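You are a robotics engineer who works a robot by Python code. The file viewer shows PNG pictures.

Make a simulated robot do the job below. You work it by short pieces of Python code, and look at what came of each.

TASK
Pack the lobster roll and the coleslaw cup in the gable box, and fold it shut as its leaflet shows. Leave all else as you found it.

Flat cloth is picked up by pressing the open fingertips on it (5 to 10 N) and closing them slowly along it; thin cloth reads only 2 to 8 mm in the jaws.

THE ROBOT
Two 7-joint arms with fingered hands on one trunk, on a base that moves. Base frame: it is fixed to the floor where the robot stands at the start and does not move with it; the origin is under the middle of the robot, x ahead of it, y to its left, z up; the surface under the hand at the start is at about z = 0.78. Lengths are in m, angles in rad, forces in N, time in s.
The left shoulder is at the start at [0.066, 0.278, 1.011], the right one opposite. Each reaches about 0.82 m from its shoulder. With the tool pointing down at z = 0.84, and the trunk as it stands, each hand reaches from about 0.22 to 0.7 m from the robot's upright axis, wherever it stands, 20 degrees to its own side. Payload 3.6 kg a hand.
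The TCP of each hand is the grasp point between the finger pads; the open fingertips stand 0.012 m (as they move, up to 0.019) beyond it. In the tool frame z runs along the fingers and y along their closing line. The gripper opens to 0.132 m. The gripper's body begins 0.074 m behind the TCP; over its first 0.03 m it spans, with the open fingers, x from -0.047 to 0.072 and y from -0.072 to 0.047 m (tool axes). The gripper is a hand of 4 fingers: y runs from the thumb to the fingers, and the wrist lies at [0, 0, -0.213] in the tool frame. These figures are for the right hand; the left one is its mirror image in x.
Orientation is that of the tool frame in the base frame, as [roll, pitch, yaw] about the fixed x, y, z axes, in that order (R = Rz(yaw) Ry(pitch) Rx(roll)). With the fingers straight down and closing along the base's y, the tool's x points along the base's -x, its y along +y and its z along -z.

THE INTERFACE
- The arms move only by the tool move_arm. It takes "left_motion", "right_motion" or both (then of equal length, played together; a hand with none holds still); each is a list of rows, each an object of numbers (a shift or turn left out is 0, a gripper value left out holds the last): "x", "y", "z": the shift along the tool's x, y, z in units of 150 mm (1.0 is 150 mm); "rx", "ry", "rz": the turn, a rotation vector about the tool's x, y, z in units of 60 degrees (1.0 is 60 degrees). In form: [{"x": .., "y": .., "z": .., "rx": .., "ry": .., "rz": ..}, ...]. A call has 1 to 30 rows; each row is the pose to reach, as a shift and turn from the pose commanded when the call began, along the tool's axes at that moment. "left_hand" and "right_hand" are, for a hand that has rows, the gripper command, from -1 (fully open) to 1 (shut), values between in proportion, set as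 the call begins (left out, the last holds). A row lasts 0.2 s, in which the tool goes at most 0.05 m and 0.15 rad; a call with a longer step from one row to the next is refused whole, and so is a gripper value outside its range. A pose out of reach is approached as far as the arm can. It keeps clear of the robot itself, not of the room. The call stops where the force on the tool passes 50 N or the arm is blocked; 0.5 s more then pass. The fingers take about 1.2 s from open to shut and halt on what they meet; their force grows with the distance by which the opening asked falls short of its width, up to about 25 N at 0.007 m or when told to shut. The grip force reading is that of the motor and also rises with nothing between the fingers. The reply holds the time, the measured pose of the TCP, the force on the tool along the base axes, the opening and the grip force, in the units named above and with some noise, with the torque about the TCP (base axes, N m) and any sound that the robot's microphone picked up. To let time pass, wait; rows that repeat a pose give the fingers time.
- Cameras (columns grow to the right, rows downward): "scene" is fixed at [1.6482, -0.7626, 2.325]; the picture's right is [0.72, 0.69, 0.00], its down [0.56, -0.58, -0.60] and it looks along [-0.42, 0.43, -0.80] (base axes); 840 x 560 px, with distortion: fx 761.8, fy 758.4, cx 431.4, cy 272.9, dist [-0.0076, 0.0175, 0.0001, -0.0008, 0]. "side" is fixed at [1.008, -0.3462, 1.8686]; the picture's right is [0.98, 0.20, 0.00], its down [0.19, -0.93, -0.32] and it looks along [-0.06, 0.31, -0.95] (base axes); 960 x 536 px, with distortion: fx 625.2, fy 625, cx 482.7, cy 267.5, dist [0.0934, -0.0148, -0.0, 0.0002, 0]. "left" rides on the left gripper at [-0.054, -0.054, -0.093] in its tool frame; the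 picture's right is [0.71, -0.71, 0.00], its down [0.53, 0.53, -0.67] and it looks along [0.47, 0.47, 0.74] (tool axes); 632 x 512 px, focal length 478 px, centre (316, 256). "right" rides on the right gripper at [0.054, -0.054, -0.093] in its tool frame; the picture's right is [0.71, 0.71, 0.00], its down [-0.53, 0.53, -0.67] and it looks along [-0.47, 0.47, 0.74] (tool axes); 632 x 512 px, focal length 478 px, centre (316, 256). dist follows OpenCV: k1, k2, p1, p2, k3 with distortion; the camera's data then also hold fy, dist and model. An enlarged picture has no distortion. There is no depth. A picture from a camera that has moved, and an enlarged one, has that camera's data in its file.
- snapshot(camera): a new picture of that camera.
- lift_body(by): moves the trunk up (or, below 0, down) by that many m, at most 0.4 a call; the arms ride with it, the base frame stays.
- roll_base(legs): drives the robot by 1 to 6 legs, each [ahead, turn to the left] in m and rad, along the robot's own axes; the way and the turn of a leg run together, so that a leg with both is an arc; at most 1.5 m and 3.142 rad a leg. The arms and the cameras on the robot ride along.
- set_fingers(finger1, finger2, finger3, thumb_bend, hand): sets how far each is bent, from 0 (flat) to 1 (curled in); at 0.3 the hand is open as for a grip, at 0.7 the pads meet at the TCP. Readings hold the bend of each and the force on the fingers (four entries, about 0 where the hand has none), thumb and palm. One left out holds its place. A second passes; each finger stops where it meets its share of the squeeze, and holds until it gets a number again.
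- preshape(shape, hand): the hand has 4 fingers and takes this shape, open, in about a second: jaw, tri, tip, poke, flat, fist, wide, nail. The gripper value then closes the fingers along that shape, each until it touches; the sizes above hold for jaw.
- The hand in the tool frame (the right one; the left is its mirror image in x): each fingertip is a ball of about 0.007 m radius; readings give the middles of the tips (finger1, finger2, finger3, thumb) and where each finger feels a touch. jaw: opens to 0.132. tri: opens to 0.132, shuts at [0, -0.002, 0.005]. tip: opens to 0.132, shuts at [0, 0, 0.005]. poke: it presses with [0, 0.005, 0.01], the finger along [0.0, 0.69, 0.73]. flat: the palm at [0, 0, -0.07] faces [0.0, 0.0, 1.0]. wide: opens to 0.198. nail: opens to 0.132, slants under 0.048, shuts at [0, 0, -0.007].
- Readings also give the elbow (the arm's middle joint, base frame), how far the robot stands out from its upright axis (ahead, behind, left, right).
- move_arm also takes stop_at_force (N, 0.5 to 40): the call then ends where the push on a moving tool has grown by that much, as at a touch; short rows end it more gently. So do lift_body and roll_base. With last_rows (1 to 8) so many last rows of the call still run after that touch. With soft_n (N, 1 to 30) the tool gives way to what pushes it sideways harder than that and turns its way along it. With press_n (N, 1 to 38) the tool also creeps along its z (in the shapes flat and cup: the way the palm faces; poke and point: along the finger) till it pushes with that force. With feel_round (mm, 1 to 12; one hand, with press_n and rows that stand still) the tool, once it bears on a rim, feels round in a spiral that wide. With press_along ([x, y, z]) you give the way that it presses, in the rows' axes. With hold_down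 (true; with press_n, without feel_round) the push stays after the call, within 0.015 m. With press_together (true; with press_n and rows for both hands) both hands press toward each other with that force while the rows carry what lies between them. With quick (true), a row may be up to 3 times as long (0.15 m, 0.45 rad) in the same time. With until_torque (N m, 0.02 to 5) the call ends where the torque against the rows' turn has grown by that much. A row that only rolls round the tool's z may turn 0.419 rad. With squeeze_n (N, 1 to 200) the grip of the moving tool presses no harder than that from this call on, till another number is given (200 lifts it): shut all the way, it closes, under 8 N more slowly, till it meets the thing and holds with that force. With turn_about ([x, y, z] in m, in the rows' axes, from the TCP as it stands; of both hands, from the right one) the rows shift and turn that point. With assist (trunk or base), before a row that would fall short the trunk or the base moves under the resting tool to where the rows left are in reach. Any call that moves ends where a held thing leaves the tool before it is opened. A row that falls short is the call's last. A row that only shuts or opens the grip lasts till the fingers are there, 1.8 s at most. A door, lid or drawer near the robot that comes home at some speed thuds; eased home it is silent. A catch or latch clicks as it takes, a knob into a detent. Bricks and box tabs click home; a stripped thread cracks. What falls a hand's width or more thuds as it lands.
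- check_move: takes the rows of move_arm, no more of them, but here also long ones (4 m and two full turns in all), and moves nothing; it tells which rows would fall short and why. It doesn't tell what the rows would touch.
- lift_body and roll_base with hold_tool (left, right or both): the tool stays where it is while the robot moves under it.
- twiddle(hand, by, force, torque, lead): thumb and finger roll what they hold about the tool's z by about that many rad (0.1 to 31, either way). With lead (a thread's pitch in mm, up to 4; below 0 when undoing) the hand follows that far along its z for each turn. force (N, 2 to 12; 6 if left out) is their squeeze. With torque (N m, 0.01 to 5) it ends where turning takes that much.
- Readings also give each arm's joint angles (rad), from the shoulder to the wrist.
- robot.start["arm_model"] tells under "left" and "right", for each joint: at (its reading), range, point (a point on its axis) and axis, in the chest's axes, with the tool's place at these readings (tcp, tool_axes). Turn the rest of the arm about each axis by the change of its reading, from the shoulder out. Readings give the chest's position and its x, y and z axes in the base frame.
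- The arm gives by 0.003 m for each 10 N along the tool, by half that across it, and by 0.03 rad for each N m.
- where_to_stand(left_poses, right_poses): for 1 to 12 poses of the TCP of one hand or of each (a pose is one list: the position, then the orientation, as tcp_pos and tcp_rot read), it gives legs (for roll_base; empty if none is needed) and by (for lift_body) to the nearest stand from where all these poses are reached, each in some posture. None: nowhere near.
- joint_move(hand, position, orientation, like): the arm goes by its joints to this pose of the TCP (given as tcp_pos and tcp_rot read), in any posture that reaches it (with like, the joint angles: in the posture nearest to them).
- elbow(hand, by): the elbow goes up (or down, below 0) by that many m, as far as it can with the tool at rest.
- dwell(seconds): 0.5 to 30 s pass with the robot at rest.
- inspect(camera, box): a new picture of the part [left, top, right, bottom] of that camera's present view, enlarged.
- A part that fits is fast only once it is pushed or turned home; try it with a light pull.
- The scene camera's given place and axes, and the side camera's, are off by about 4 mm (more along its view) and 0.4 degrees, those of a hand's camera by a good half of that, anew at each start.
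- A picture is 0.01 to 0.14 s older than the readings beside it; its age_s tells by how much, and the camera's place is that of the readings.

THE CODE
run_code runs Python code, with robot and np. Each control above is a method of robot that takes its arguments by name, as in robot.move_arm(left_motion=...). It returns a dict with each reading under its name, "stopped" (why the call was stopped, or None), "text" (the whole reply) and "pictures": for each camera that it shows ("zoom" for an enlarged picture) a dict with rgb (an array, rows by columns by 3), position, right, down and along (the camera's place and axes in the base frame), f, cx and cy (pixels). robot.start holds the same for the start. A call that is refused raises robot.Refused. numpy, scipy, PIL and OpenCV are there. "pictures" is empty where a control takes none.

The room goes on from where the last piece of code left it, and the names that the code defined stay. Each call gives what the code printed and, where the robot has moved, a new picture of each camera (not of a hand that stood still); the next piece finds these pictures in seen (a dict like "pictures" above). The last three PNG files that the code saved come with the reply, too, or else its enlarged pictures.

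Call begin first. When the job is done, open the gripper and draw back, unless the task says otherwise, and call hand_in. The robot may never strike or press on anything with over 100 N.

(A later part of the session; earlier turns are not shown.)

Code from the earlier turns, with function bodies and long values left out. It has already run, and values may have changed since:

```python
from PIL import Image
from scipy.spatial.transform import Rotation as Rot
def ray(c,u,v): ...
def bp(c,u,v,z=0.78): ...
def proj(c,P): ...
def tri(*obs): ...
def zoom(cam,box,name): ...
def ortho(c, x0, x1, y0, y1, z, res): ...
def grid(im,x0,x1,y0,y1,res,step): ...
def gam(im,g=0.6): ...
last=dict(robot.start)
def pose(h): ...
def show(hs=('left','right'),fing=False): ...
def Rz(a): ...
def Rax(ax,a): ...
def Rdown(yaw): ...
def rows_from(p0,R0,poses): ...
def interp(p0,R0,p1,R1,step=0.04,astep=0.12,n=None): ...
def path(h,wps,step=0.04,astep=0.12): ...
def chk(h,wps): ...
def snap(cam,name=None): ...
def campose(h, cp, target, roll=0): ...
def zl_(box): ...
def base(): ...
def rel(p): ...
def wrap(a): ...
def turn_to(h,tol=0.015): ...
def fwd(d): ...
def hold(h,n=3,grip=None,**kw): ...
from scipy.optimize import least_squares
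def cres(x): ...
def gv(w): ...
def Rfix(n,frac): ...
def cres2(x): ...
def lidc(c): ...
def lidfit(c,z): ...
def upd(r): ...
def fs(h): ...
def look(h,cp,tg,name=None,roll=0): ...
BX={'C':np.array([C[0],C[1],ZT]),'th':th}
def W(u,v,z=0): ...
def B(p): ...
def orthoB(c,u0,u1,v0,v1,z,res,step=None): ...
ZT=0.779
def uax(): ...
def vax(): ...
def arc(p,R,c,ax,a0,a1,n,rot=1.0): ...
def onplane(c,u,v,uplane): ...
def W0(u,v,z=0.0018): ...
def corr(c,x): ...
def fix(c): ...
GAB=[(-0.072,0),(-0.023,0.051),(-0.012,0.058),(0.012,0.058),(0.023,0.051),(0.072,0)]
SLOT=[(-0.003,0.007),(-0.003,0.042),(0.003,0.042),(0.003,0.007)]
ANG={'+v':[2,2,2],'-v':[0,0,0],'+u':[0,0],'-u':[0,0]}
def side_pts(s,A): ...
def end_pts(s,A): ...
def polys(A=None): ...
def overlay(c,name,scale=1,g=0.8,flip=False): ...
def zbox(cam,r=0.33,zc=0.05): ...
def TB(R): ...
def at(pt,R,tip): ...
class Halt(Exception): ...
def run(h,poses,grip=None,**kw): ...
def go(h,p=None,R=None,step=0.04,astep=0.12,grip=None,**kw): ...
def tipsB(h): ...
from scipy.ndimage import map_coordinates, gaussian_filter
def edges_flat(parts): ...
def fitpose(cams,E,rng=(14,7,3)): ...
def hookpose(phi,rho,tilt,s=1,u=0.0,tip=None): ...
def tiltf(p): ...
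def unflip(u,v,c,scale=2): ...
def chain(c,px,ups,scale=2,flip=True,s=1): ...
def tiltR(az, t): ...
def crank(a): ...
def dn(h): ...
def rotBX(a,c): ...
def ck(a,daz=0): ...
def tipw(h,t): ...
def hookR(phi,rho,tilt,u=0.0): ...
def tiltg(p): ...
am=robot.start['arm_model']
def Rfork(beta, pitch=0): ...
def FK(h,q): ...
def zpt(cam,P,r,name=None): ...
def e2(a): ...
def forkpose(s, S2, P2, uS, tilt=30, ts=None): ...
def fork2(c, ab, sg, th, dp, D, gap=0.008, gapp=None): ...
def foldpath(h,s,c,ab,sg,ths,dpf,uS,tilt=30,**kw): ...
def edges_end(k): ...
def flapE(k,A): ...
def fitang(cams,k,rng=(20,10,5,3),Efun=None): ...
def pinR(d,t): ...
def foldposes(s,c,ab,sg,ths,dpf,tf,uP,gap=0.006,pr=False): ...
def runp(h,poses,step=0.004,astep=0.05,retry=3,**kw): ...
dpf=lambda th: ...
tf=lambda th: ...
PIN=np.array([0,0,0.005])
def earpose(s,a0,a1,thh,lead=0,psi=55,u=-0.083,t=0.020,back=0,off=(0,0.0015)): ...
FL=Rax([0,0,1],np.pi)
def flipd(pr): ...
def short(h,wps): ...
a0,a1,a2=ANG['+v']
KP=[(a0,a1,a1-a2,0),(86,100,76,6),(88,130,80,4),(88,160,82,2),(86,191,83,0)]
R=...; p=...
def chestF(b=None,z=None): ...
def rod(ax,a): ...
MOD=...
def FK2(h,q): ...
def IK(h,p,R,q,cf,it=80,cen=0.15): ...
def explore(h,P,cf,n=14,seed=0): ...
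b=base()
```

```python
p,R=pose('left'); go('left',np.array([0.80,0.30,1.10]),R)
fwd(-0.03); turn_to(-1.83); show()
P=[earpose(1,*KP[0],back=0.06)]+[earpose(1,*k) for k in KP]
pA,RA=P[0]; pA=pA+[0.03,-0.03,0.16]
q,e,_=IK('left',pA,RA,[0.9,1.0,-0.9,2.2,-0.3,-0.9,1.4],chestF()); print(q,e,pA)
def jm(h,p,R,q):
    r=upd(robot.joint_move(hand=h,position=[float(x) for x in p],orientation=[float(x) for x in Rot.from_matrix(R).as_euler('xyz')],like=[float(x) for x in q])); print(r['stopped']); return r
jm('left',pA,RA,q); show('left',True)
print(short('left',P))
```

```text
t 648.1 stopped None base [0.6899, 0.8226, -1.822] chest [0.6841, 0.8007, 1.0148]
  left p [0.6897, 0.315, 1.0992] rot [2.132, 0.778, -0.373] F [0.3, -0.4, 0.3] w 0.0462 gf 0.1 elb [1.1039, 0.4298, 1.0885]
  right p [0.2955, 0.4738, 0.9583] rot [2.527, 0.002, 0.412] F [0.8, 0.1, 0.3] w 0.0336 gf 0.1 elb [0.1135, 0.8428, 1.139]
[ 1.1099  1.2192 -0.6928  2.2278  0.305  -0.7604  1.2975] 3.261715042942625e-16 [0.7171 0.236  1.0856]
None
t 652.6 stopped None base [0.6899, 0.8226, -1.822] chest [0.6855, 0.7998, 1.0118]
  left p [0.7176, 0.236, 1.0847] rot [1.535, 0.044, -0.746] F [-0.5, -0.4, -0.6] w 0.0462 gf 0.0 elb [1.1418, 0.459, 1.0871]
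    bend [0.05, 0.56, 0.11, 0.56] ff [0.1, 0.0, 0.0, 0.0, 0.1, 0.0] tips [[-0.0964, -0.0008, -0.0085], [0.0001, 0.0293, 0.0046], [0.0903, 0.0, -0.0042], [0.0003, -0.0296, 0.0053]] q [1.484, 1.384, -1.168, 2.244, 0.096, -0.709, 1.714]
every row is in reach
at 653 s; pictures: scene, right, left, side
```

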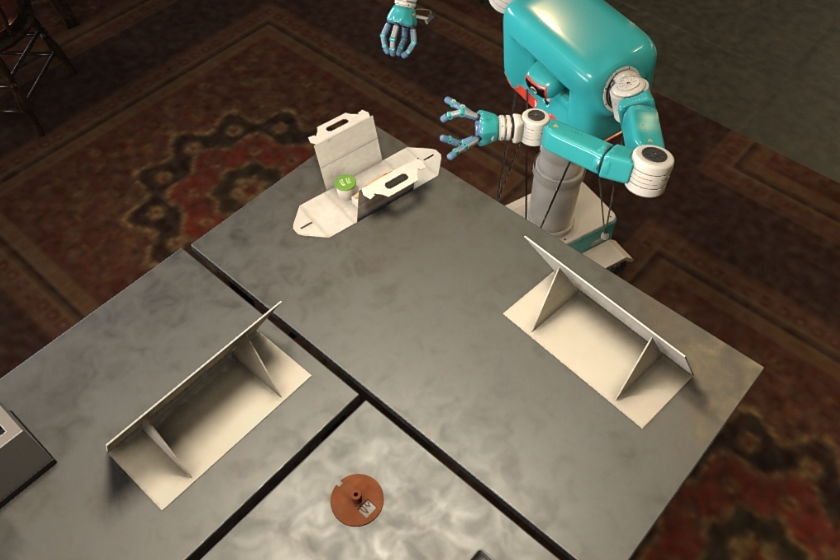

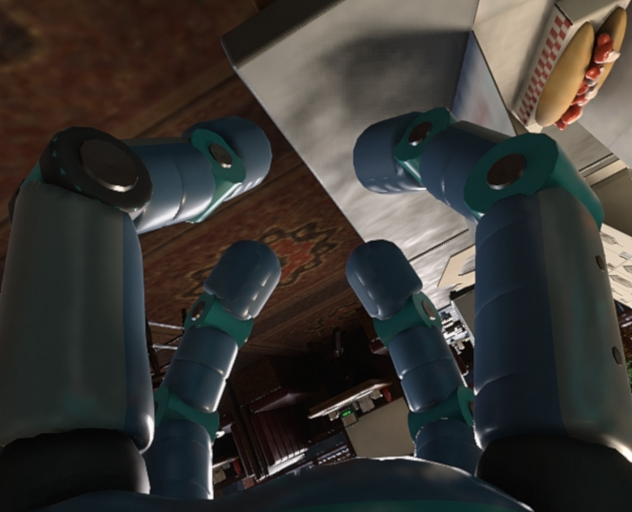

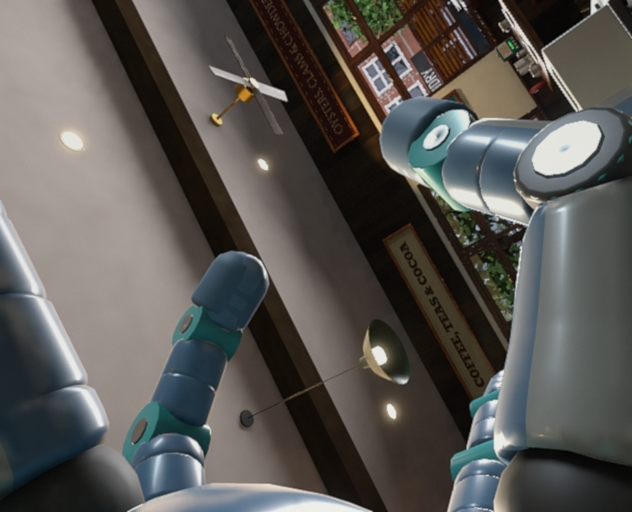

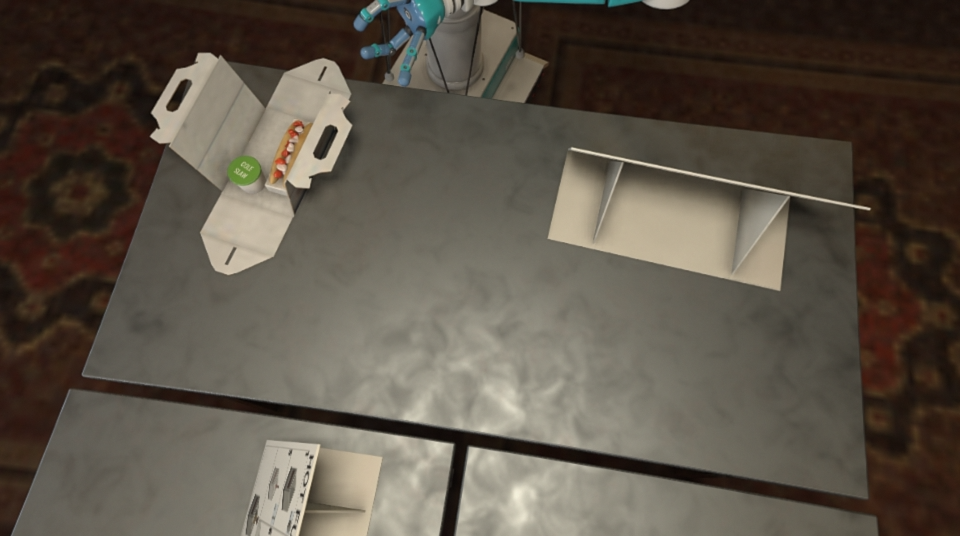

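```python
hold('left',3,grip=gv(0.03))
go('left',*P[0],step=0.025)
go('left',*earpose(1,*KP[0],back=0.02),step=0.01)
print(tipsB('left')); c=snap('left'); overlay(c,'a.png',1.5)
z2=zpt('side',W(-0.08,0.1,0.15),0.16); overlay(z2,'b.png')
```

```text
[[-0.1679  0.063   0.1517]
 [-0.0997  0.1344  0.1696]
 [-0.0575  0.219   0.1437]
 [-0.0998  0.1318  0.1265]]
at 657 s; pictures: scene, left, side, a.png, b.png
```

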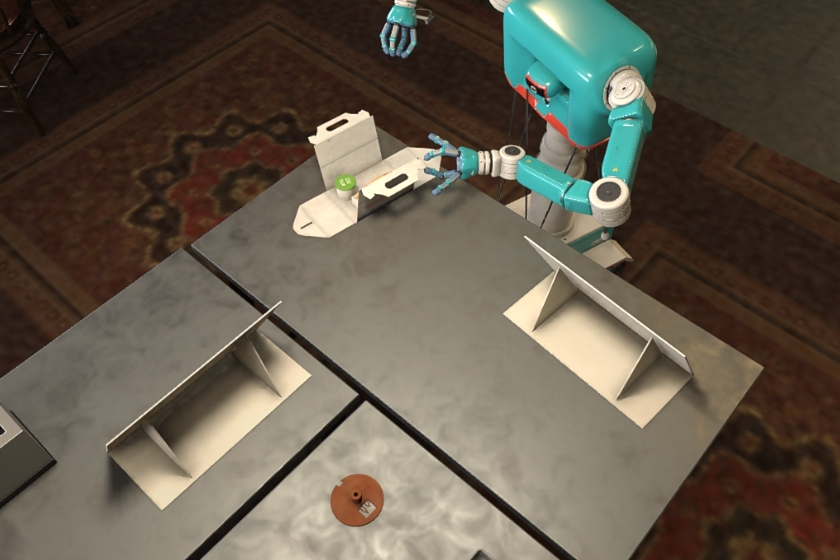

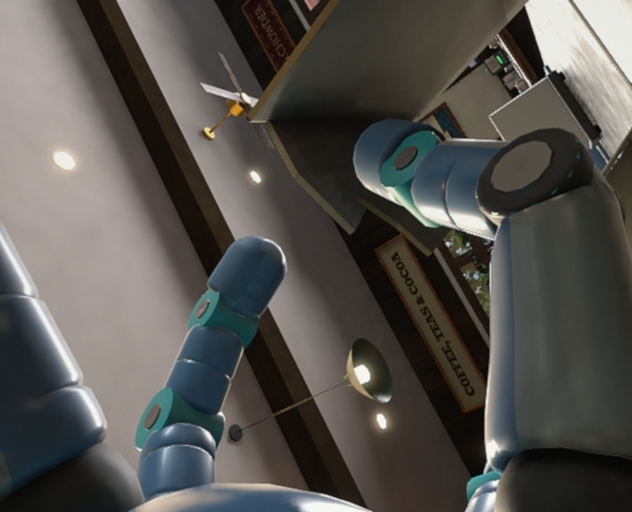

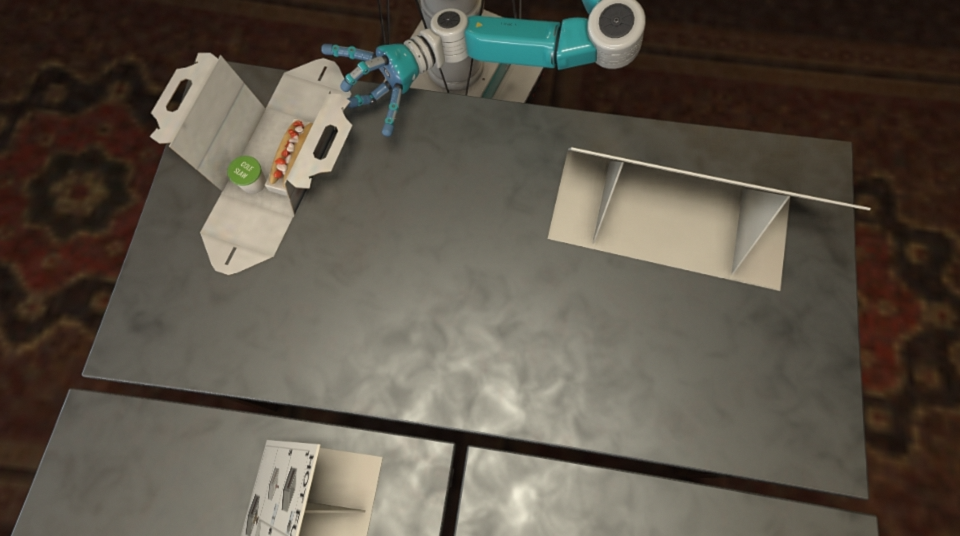

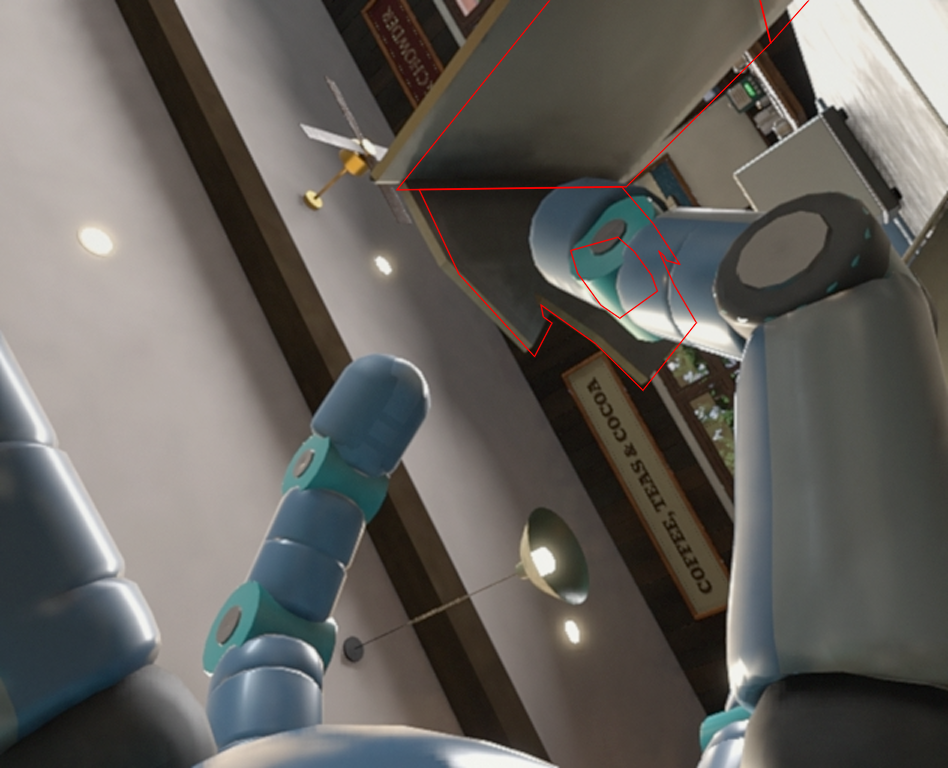

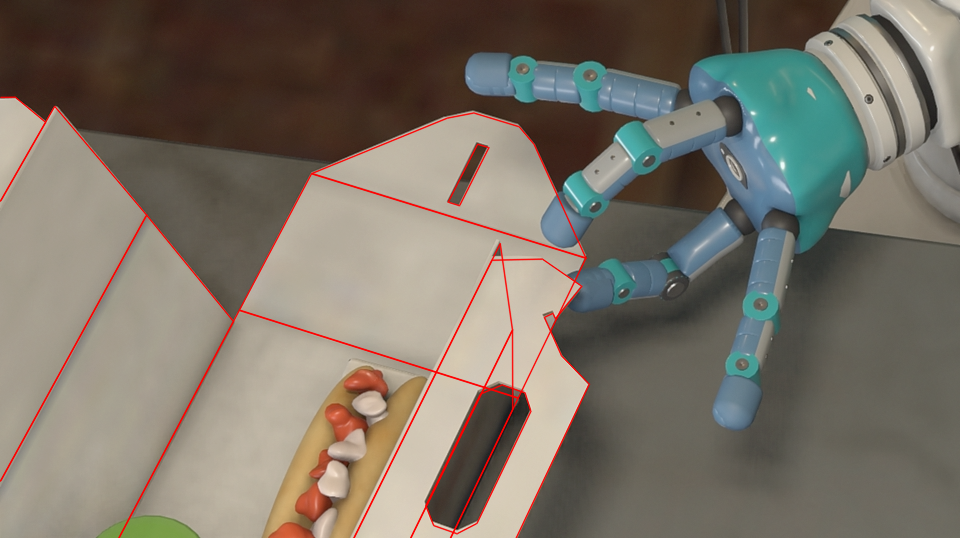

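```python
go('left',*earpose(1,*KP[0],off=(-0.001,0.0015)),step=0.006)
hold('left',5,grip=1.0,squeeze_n=25); fs('left'); print(last['left_fingertips'])
def kpath(s,k0,k1,n,**kw): return [earpose(s,*(np.array(k0)*(1-f)+np.array(k1)*f),**kw) for f in np.linspace(0,1,n+1)[1:]]
runp('left',kpath(1,KP[0],KP[1],8,off=(-0.001,0.002))); hold('left',3); fs('left')
zs=zbox('scene'); zs2=zbox('side'); fitpose([zs,zs2],edges_end('+u'),(5,3)) if 0 else None
ANG['+v']=[87,99,22]; fitang([zs,zs2],'+v')
overlay(zs,'a.png'); overlay(zs2,'b.png'); overlay(snap('left'),'c.png',1.5)
```

```text
left w 0.0 ff [0.0, 23.8, 0.0, 0.0, 24.1, 0.0] touch [None, [0.0001, 0.0021, 0.004], None, [0.0002, -0.0005, 0.0039]] F [0.02, -0.21, 0.13]
[[-0.0819, -0.0006, 0.001], [0.0006, 0.0051, 0.0041], [0.0816, 0.0, 0.0011], [0.0004, -0.0041, 0.004]]
    left w 0.0 ff [0.0, 24.3, 0.0, 0.0, 24.3, 0.0] touch [None, [0.0005, 0.0022, 0.0038], None, [0.0001, 0.0003, 0.0041]] F [0.41, 0.84, 0.26]
+v ang [83.9 94.6 37.4] inl 82 of 125
at 665 s; pictures: scene, left, side, a.png, b.png, c.png
```

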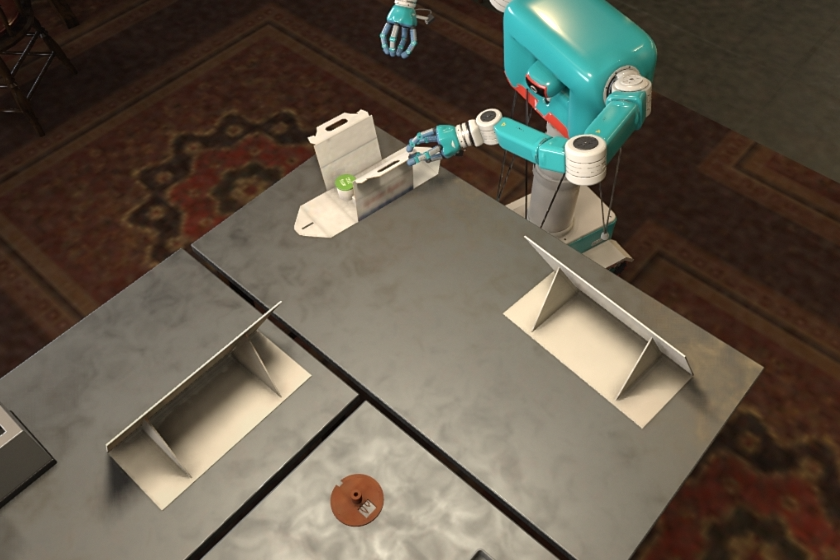

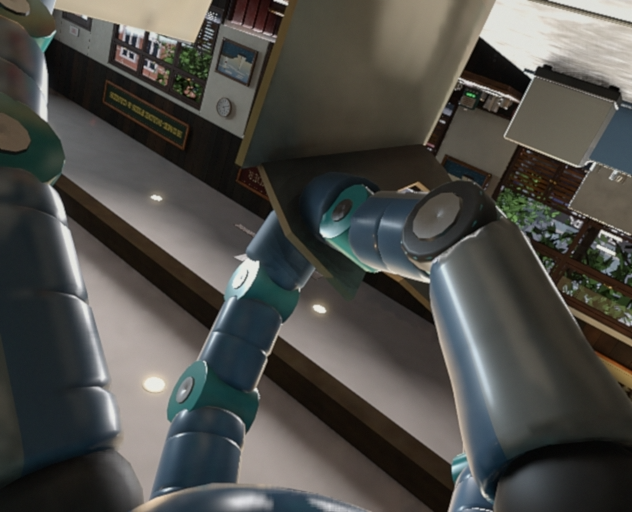

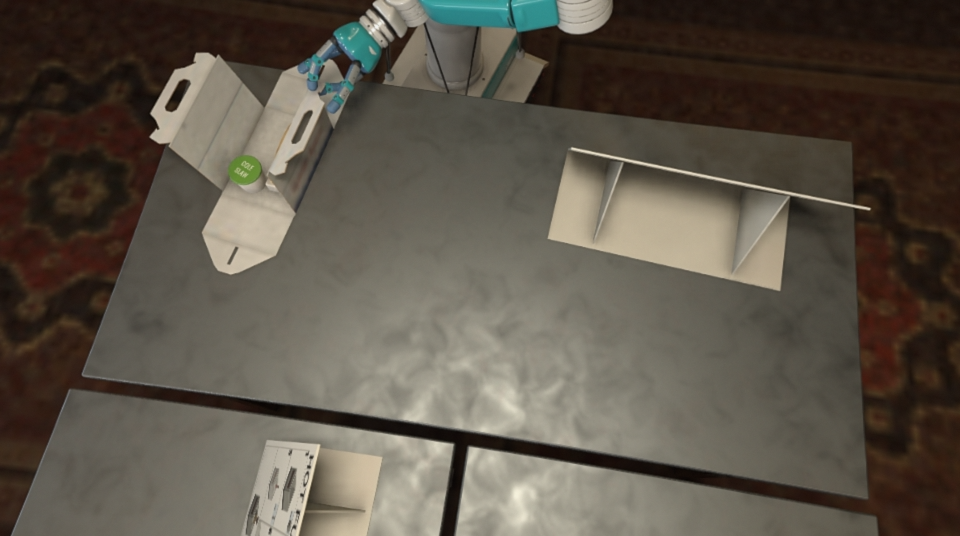

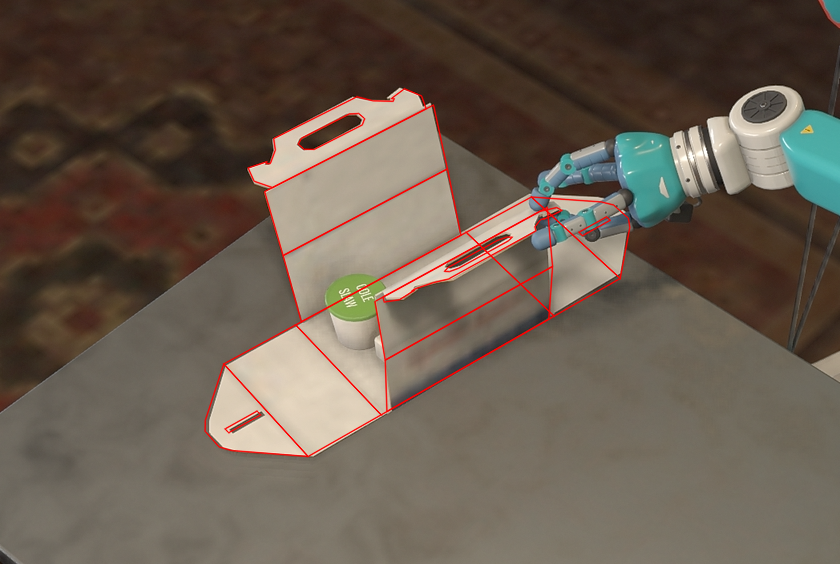

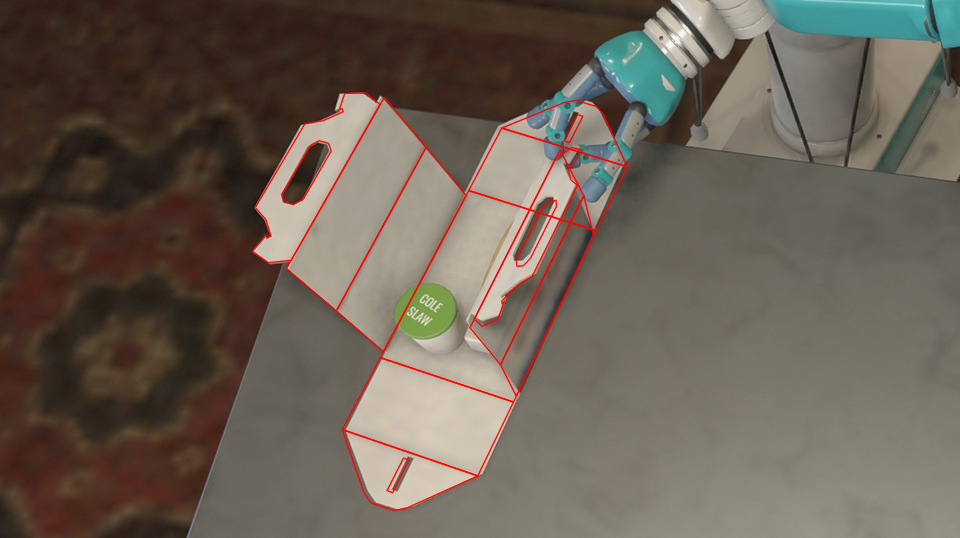

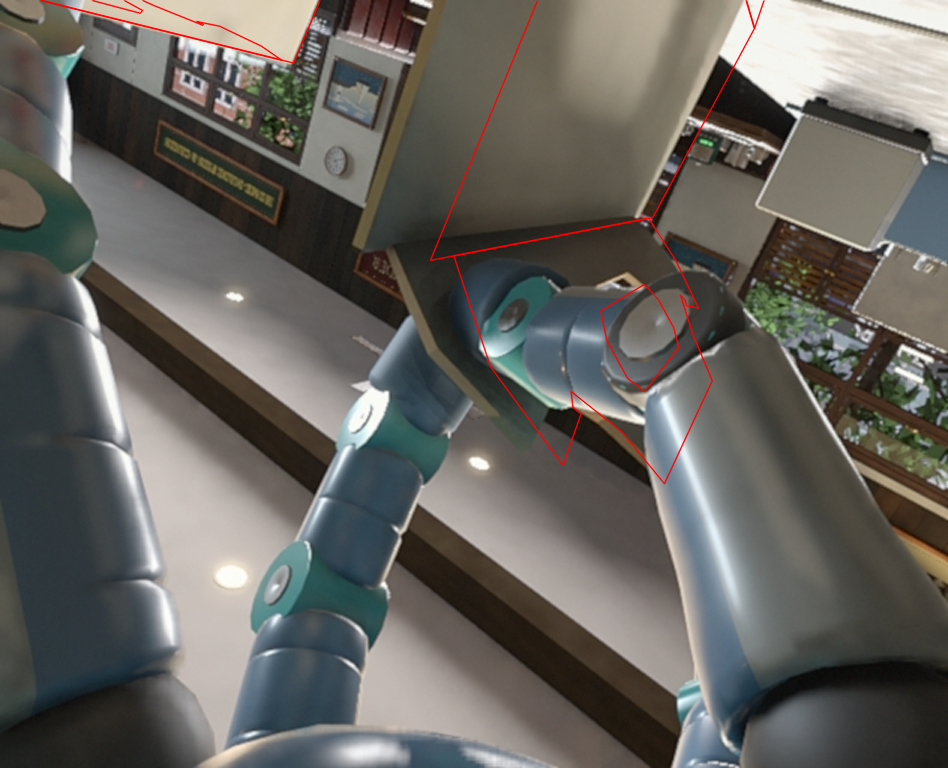

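```python
def endE(k,A):
    s=1 if k[0]=='+' else -1; q=end_pts(s,A); d=(q[2]-q[1])/0.058; E=[]
    for e in (-1,1): E.append(((s*q[0][0],e*0.072,q[0][1]),(s*q[1][0],e*0.072,q[1][1])))
    pts=[(s*(q[1][0]+d[0]*t),v,q[1][1]+d[1]*t) for v,t in GAB]; E+=list(zip(pts[:-1],pts[1:]))
    pts=[(s*(q[1][0]+d[0]*t),v,q[1][1]+d[1]*t) for v,t in SLOT]; E+=[(pts[0],pts[1]),(pts[2],pts[3])]
    return E
def fitall(cams,free=('+v',),use=('+v','-v','+u','-u'),rng=(12,7,4,3),posefree=True):
    x=np.r_[BX['C'][:2]*1000,np.degrees(BX['th']),np.concatenate([ANG[k] for k in free]) if free else []]; x0=x.copy()
    def unpack(x):
        A=dict(ANG); i=3
        for k in free: n=len(ANG[k]); A[k]=list(x[i:i+n]); i+=n
        return A
    def EE(x):
        A=unpack(x); return np.array(sum([(flapE if k[1]=='v' else endE)(k,A[k]) for k in use],[]))
    E0=EE(x); Ls=np.linalg.norm(E0[:,0]-E0[:,1],axis=1)
    idx=np.array([(i,t) for i,L in enumerate(Ls) if L>0.012 for t in np.linspace(0.15,0.85,max(2,int(L/0.008)))]); I_=idx[:,0].astype(int); T_=idx[:,1:]
    def SP(x,dt=0):
        E=EE(x); Q=E[I_,0]*(1-T_-dt)+E[I_,1]*(T_+dt); return np.array([x[0]/1000,x[1]/1000,ZT])+Q@Rz(np.radians(x[2])).T
    cams=[fix(c) for c in cams]; G=[gaussian_filter(c['rgb'].astype(float).mean(2),1.0) for c in cams]
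    for r in rng:
        O=[]
        for c,g in zip(cams,G):
            m=proj(c,SP(x)); t=proj(c,SP(x,0.02))-m; n=np.stack([-t[:,1],t[:,0]],1); n/=np.linalg.norm(n,axis=1)[:,None]
            ds=np.arange(-r,r+0.01,0.25); Pp=m[:,None,:]+n[:,None,:]*ds[None,:,None]
            I=map_coordinates(g,[Pp[...,1],Pp[...,0]],order=1,mode='nearest'); D=np.abs(np.gradient(I,axis=1))*4
            j=D.argmax(1); ok=(D.max(1)>5)&(m[:,0]>3)&(m[:,1]>3)&(m[:,0]<g.shape[1]-3)&(m[:,1]<g.shape[0]-3)
            O.append((c,ok,Pp[np.arange(len(j)),j],n))
        def res(x):
            S=SP(x); return np.concatenate([((proj(c,S)-q)*n).sum(1)[ok] for c,ok,q,n in O]+[(x[:3]-x0[:3])*(0.01 if posefree else 30)])
        s=least_squares(res,x,loss='cauchy',f_scale=1.5); x=s.x
    A=unpack(x); BX['C']=np.array([x[0]/1000,x[1]/1000,ZT]); BX['th']=np.radians(x[2])
    for k in free: ANG[k]=[round(float(v),1) for v in A[k]]
    print('pose',BX['C'][:2],round(BX['th'],4),'d',(x[:3]-x0[:3]).round(1),{k:ANG[k] for k in free},'inl',(np.abs(s.fun)<2).sum(),'of',len(s.fun))
BXp=dict(BX)
ANG['+v']=[87,98,28]; fitall([zs,zs2])
overlay(zs,'a.png'); overlay(zs2,'b.png'); overlay(snap('left'),'c.png',1.5); print(tipsB('left'))
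```

```text
pose [0.5107 0.1542] -1.6816 d [-0.8  2.2  1.2] {'+v': [88.7, 93.7, 30.4]} inl 431 of 454
[[-0.1244  0.0345  0.1301]
 [-0.0791  0.0847  0.1658]
 [-0.0348  0.1401  0.1922]
 [-0.0793  0.0892  0.1577]]
at 665 s; pictures: a.png, b.png, c.png
```

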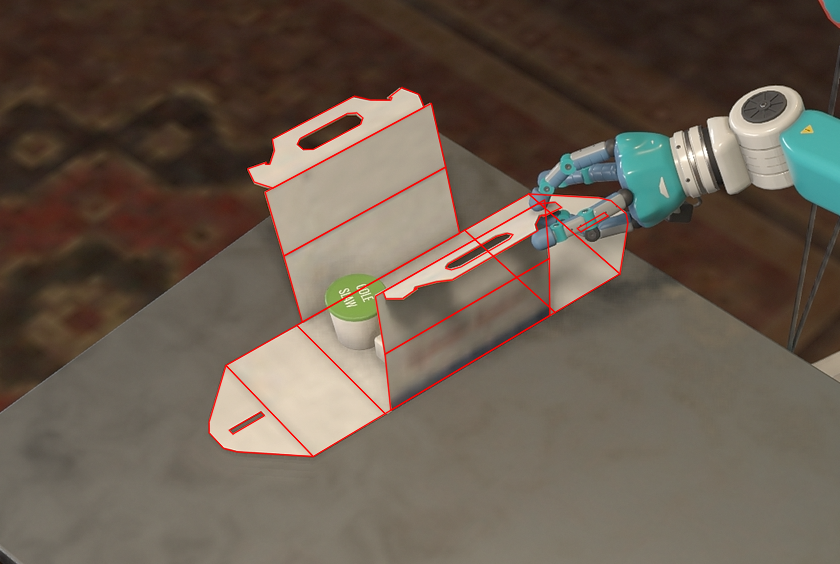

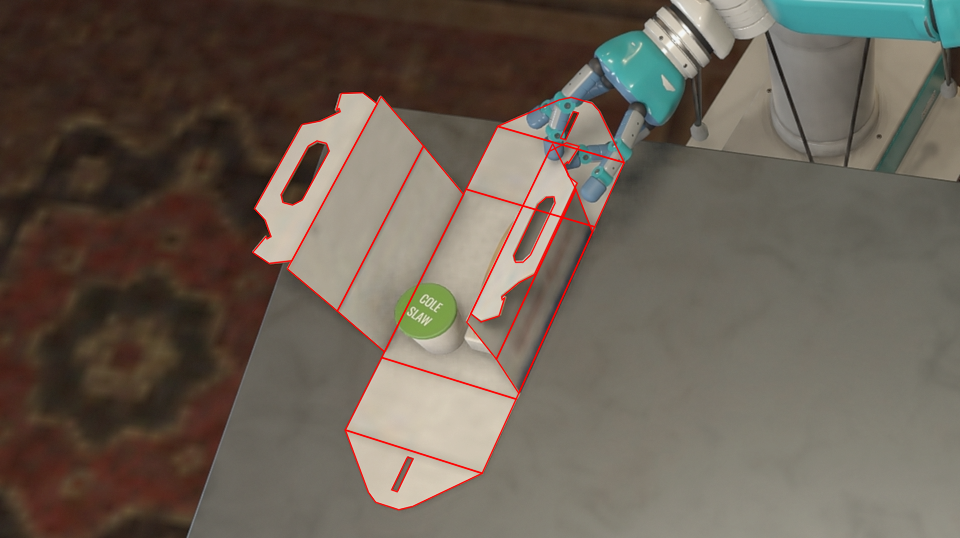

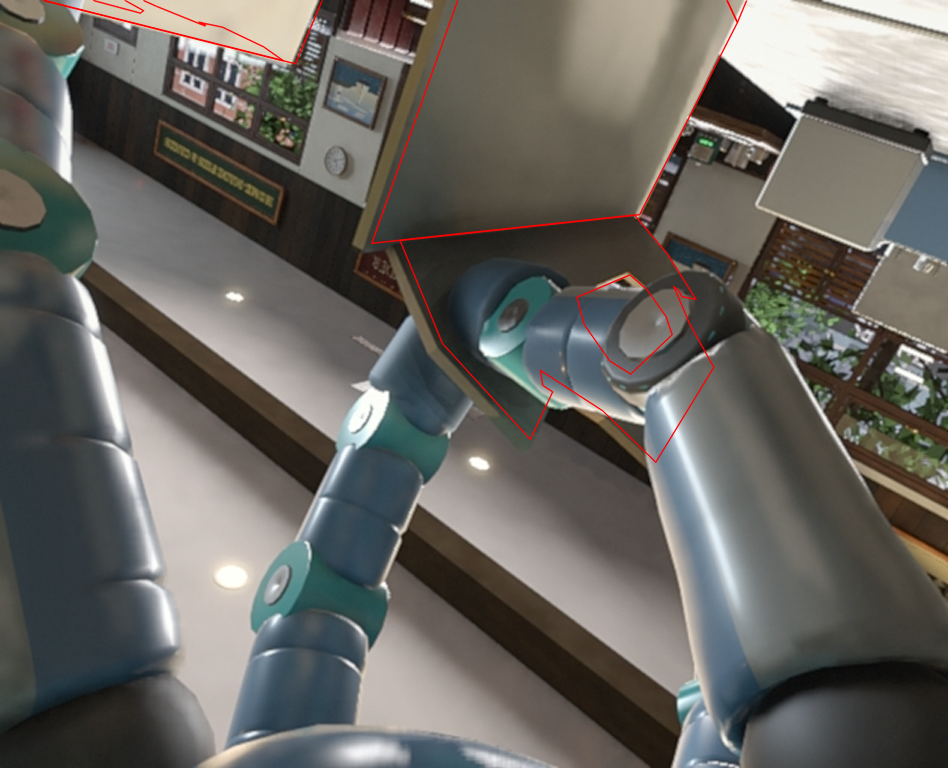

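```python
K1=(88,96,65,0); K2=(88,112,68,0); K3=(88,130,73,0)
kw=dict(u=-0.079,off=(-0.001,0.0015))
runp('left',[earpose(1,*K1,**kw)]+kpath(1,K1,K2,5,**kw),step=0.003); fs('left')
runp('left',kpath(1,K2,K3,6,**kw),step=0.003); hold('left',3); fs('left')
zs=zbox('scene'); zs2=zbox('side'); ANG['+v']=[88,130,57]; fitall([zs,zs2])
overlay(zs,'a.png'); overlay(zs2,'b.png'); overlay(snap('left'),'c.png',1.5); print(tipsB('left'))
```

```text
left w 0.0 ff [0.0, 24.1, 0.0, 0.0, 24.5, 0.1] touch [None, [-0.0004, 0.0018, 0.0036], None, [0.0004, -0.0003, 0.0032]] F [-1.1, 0.3, -0.6]
    left w 0.0 ff [0.0, 29.9, 0.0, 0.1, 23.9, 0.1] touch [None, [0.0, 0.0016, 0.0061], None, [0.0005, -0.001, 0.0041]] F [-1.85, 0.44, 6.15]
pose [0.5108 0.1535] -1.6843 d [ 0.1 -0.7 -0.2] {'+v': [102.9, 127.4, 41.6]} inl 377 of 423
[[-0.1231  0.0047  0.1028]
 [-0.0798  0.0342  0.1586]
 [-0.0375  0.0723  0.2084]
 [-0.08    0.0418  0.1534]]
at 672 s; pictures: scene, left, side, a.png, b.png, c.png
```

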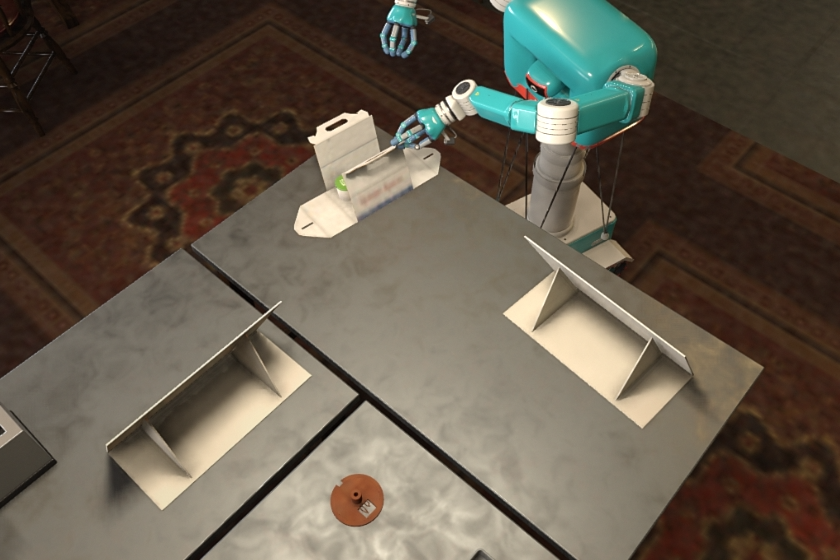

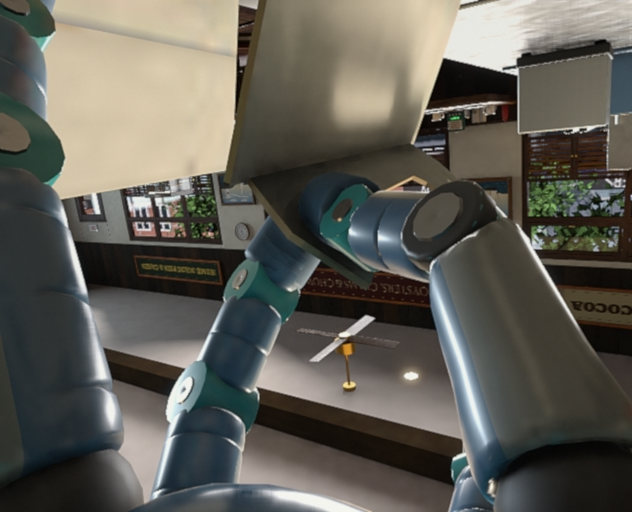

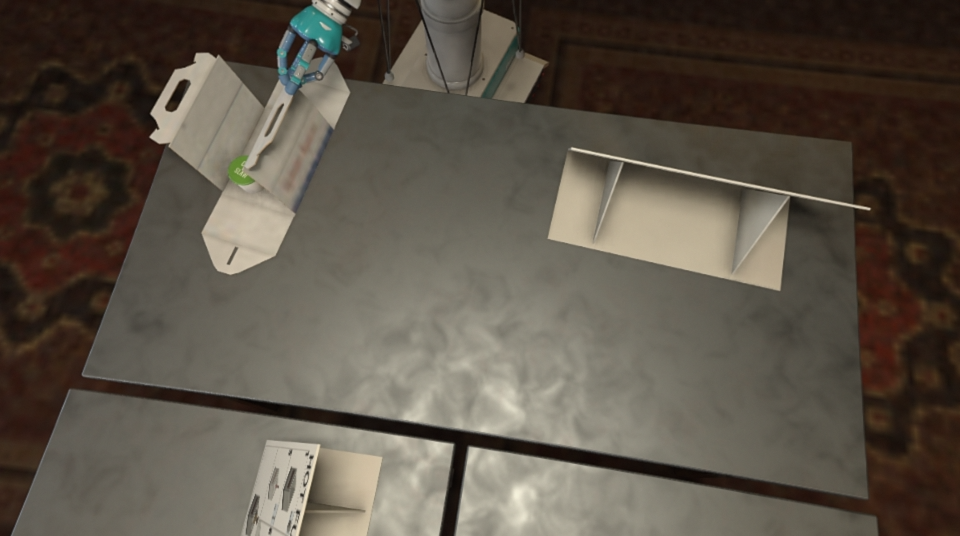

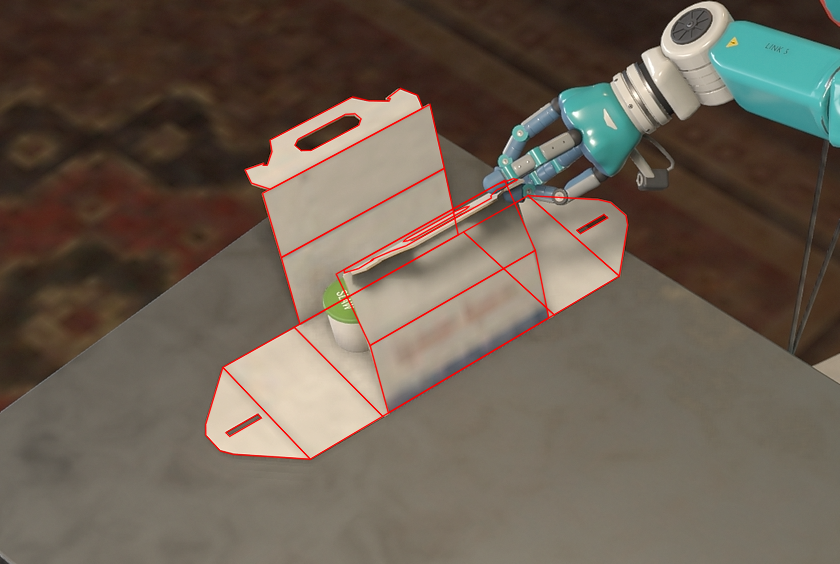

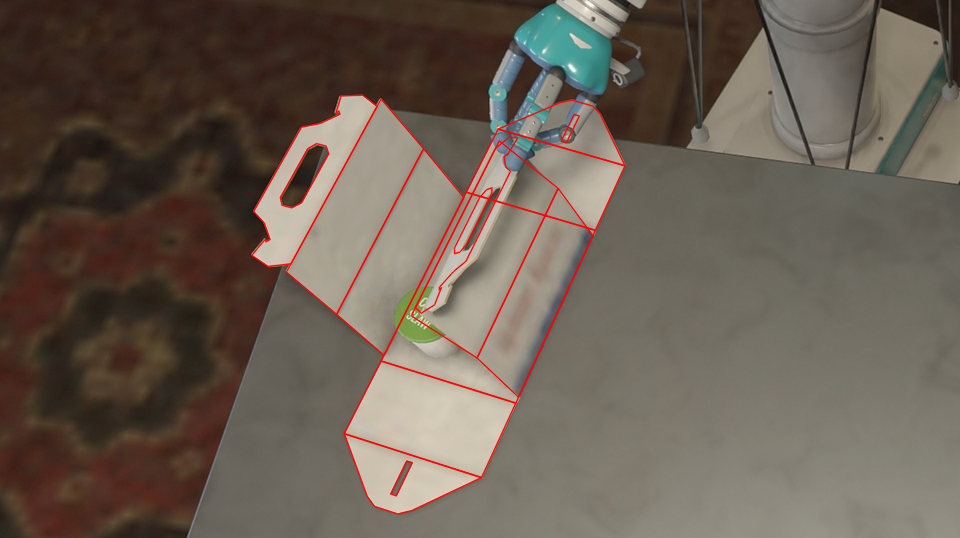

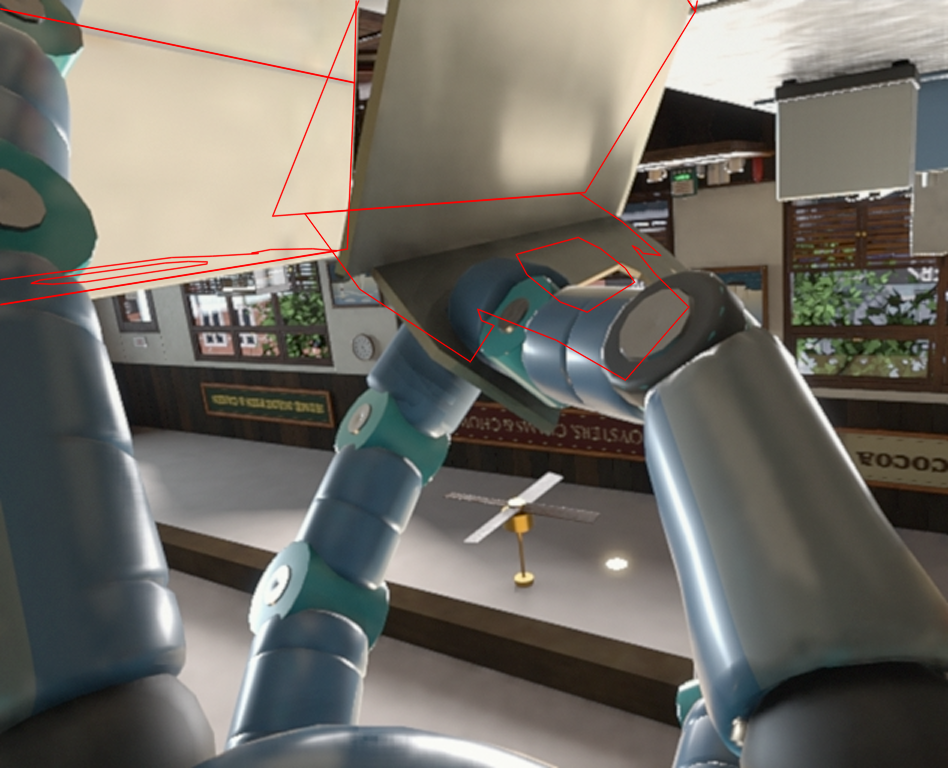

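```python
c=snap('left')
k=onplane(c,345/1.5,264/1.5,-0.0945); k2=onplane(c,394/1.5,3/1.5,-0.0945); print(k,k2,np.degrees(np.arctan2(k[2]-k2[2],k[1]-k2[1])), np.hypot(k[1]-0.072,k[2]-0.001))
ANG['+v']=[100,117,47]; fitall([zs,zs2],rng=(7,4,3))
overlay(zs,'a.png'); overlay(zs2,'b.png'); overlay(c,'c.png',1.5)
```

```text
[-0.0945  0.0235  0.1434] [-0.0945  0.0376  0.1088] 112.10594102675826 0.15043540270589595
pose [0.5109 0.1534] -1.6843 d [ 0. -0.  0.] {'+v': [104.9, 113.6, 41.5]} inl 407 of 432
at 672 s; pictures: a.png, b.png, c.png
```

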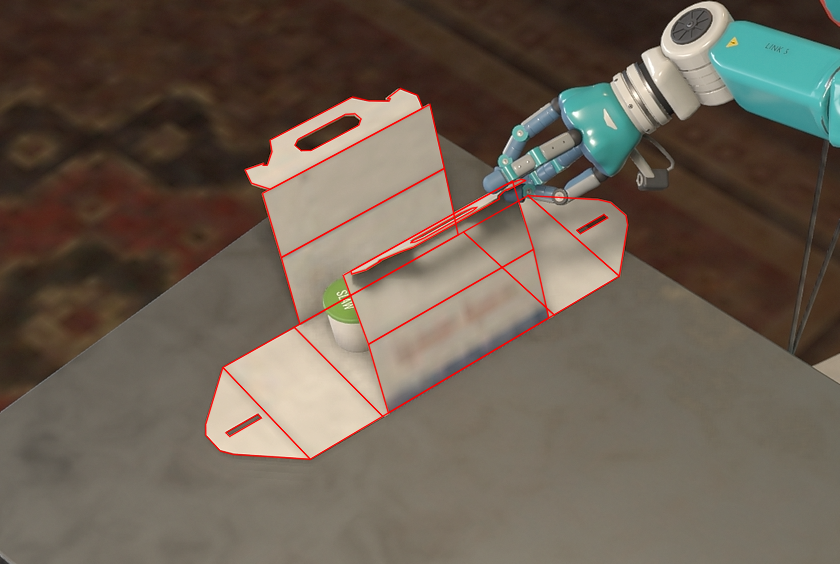

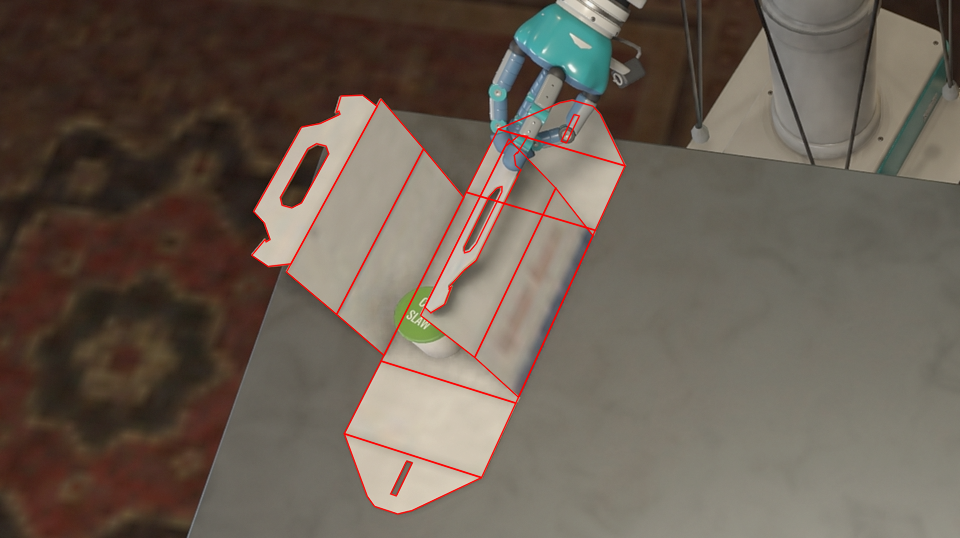

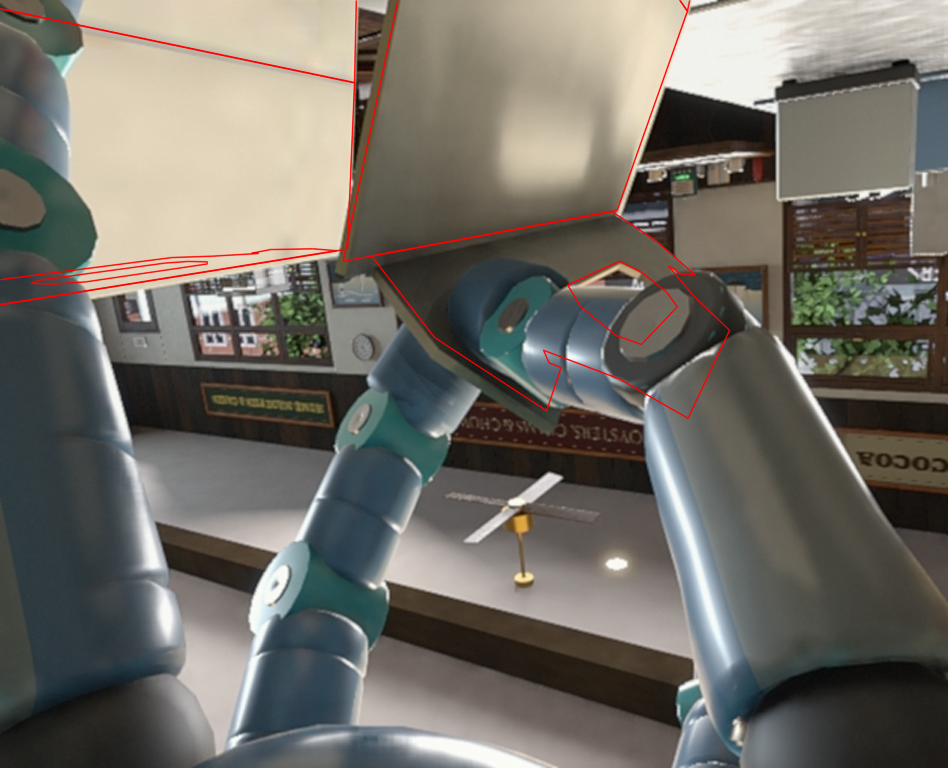

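```python
K4=(80,135,73,0)
for pr in kpath(1,K3,K4,3,**kw):
    runp('left',[pr],step=0.002); hold('left',2); fs('left')
zs=zbox('scene'); zs2=zbox('side')
c=snap('left'); overlay(c,'c.png',1.5); Image.fromarray(gam(zs['rgb'],0.8)).save('a.png'); Image.fromarray(gam(zs2['rgb'],0.8)).save('b.png')
```

```text
left w 0.0 ff [0.1, 30.9, 0.0, 0.0, 21.4, 0.0] touch [None, [-0.0012, 0.0029, 0.0067], None, [0.0014, -0.0012, 0.0043]] F [-3.03, -0.26, 9.78]
    left w 0.0 ff [0.0, 25.8, 0.0, 0.1, 22.3, 0.1] touch [None, [-0.0008, 0.0011, 0.005], None, [0.0017, -0.0006, 0.0042]] F [-0.86, 1.47, 4.26]
    left w 0.0 ff [0.1, 24.8, 0.1, 0.1, 22.7, 0.1] touch [None, [-0.0011, 0.002, 0.0055], None, [0.0012, -0.0011, 0.0034]] F [-0.57, 1.22, 2.75]
at 676 s; pictures: scene, left, side, c.png, a.png, b.png
```

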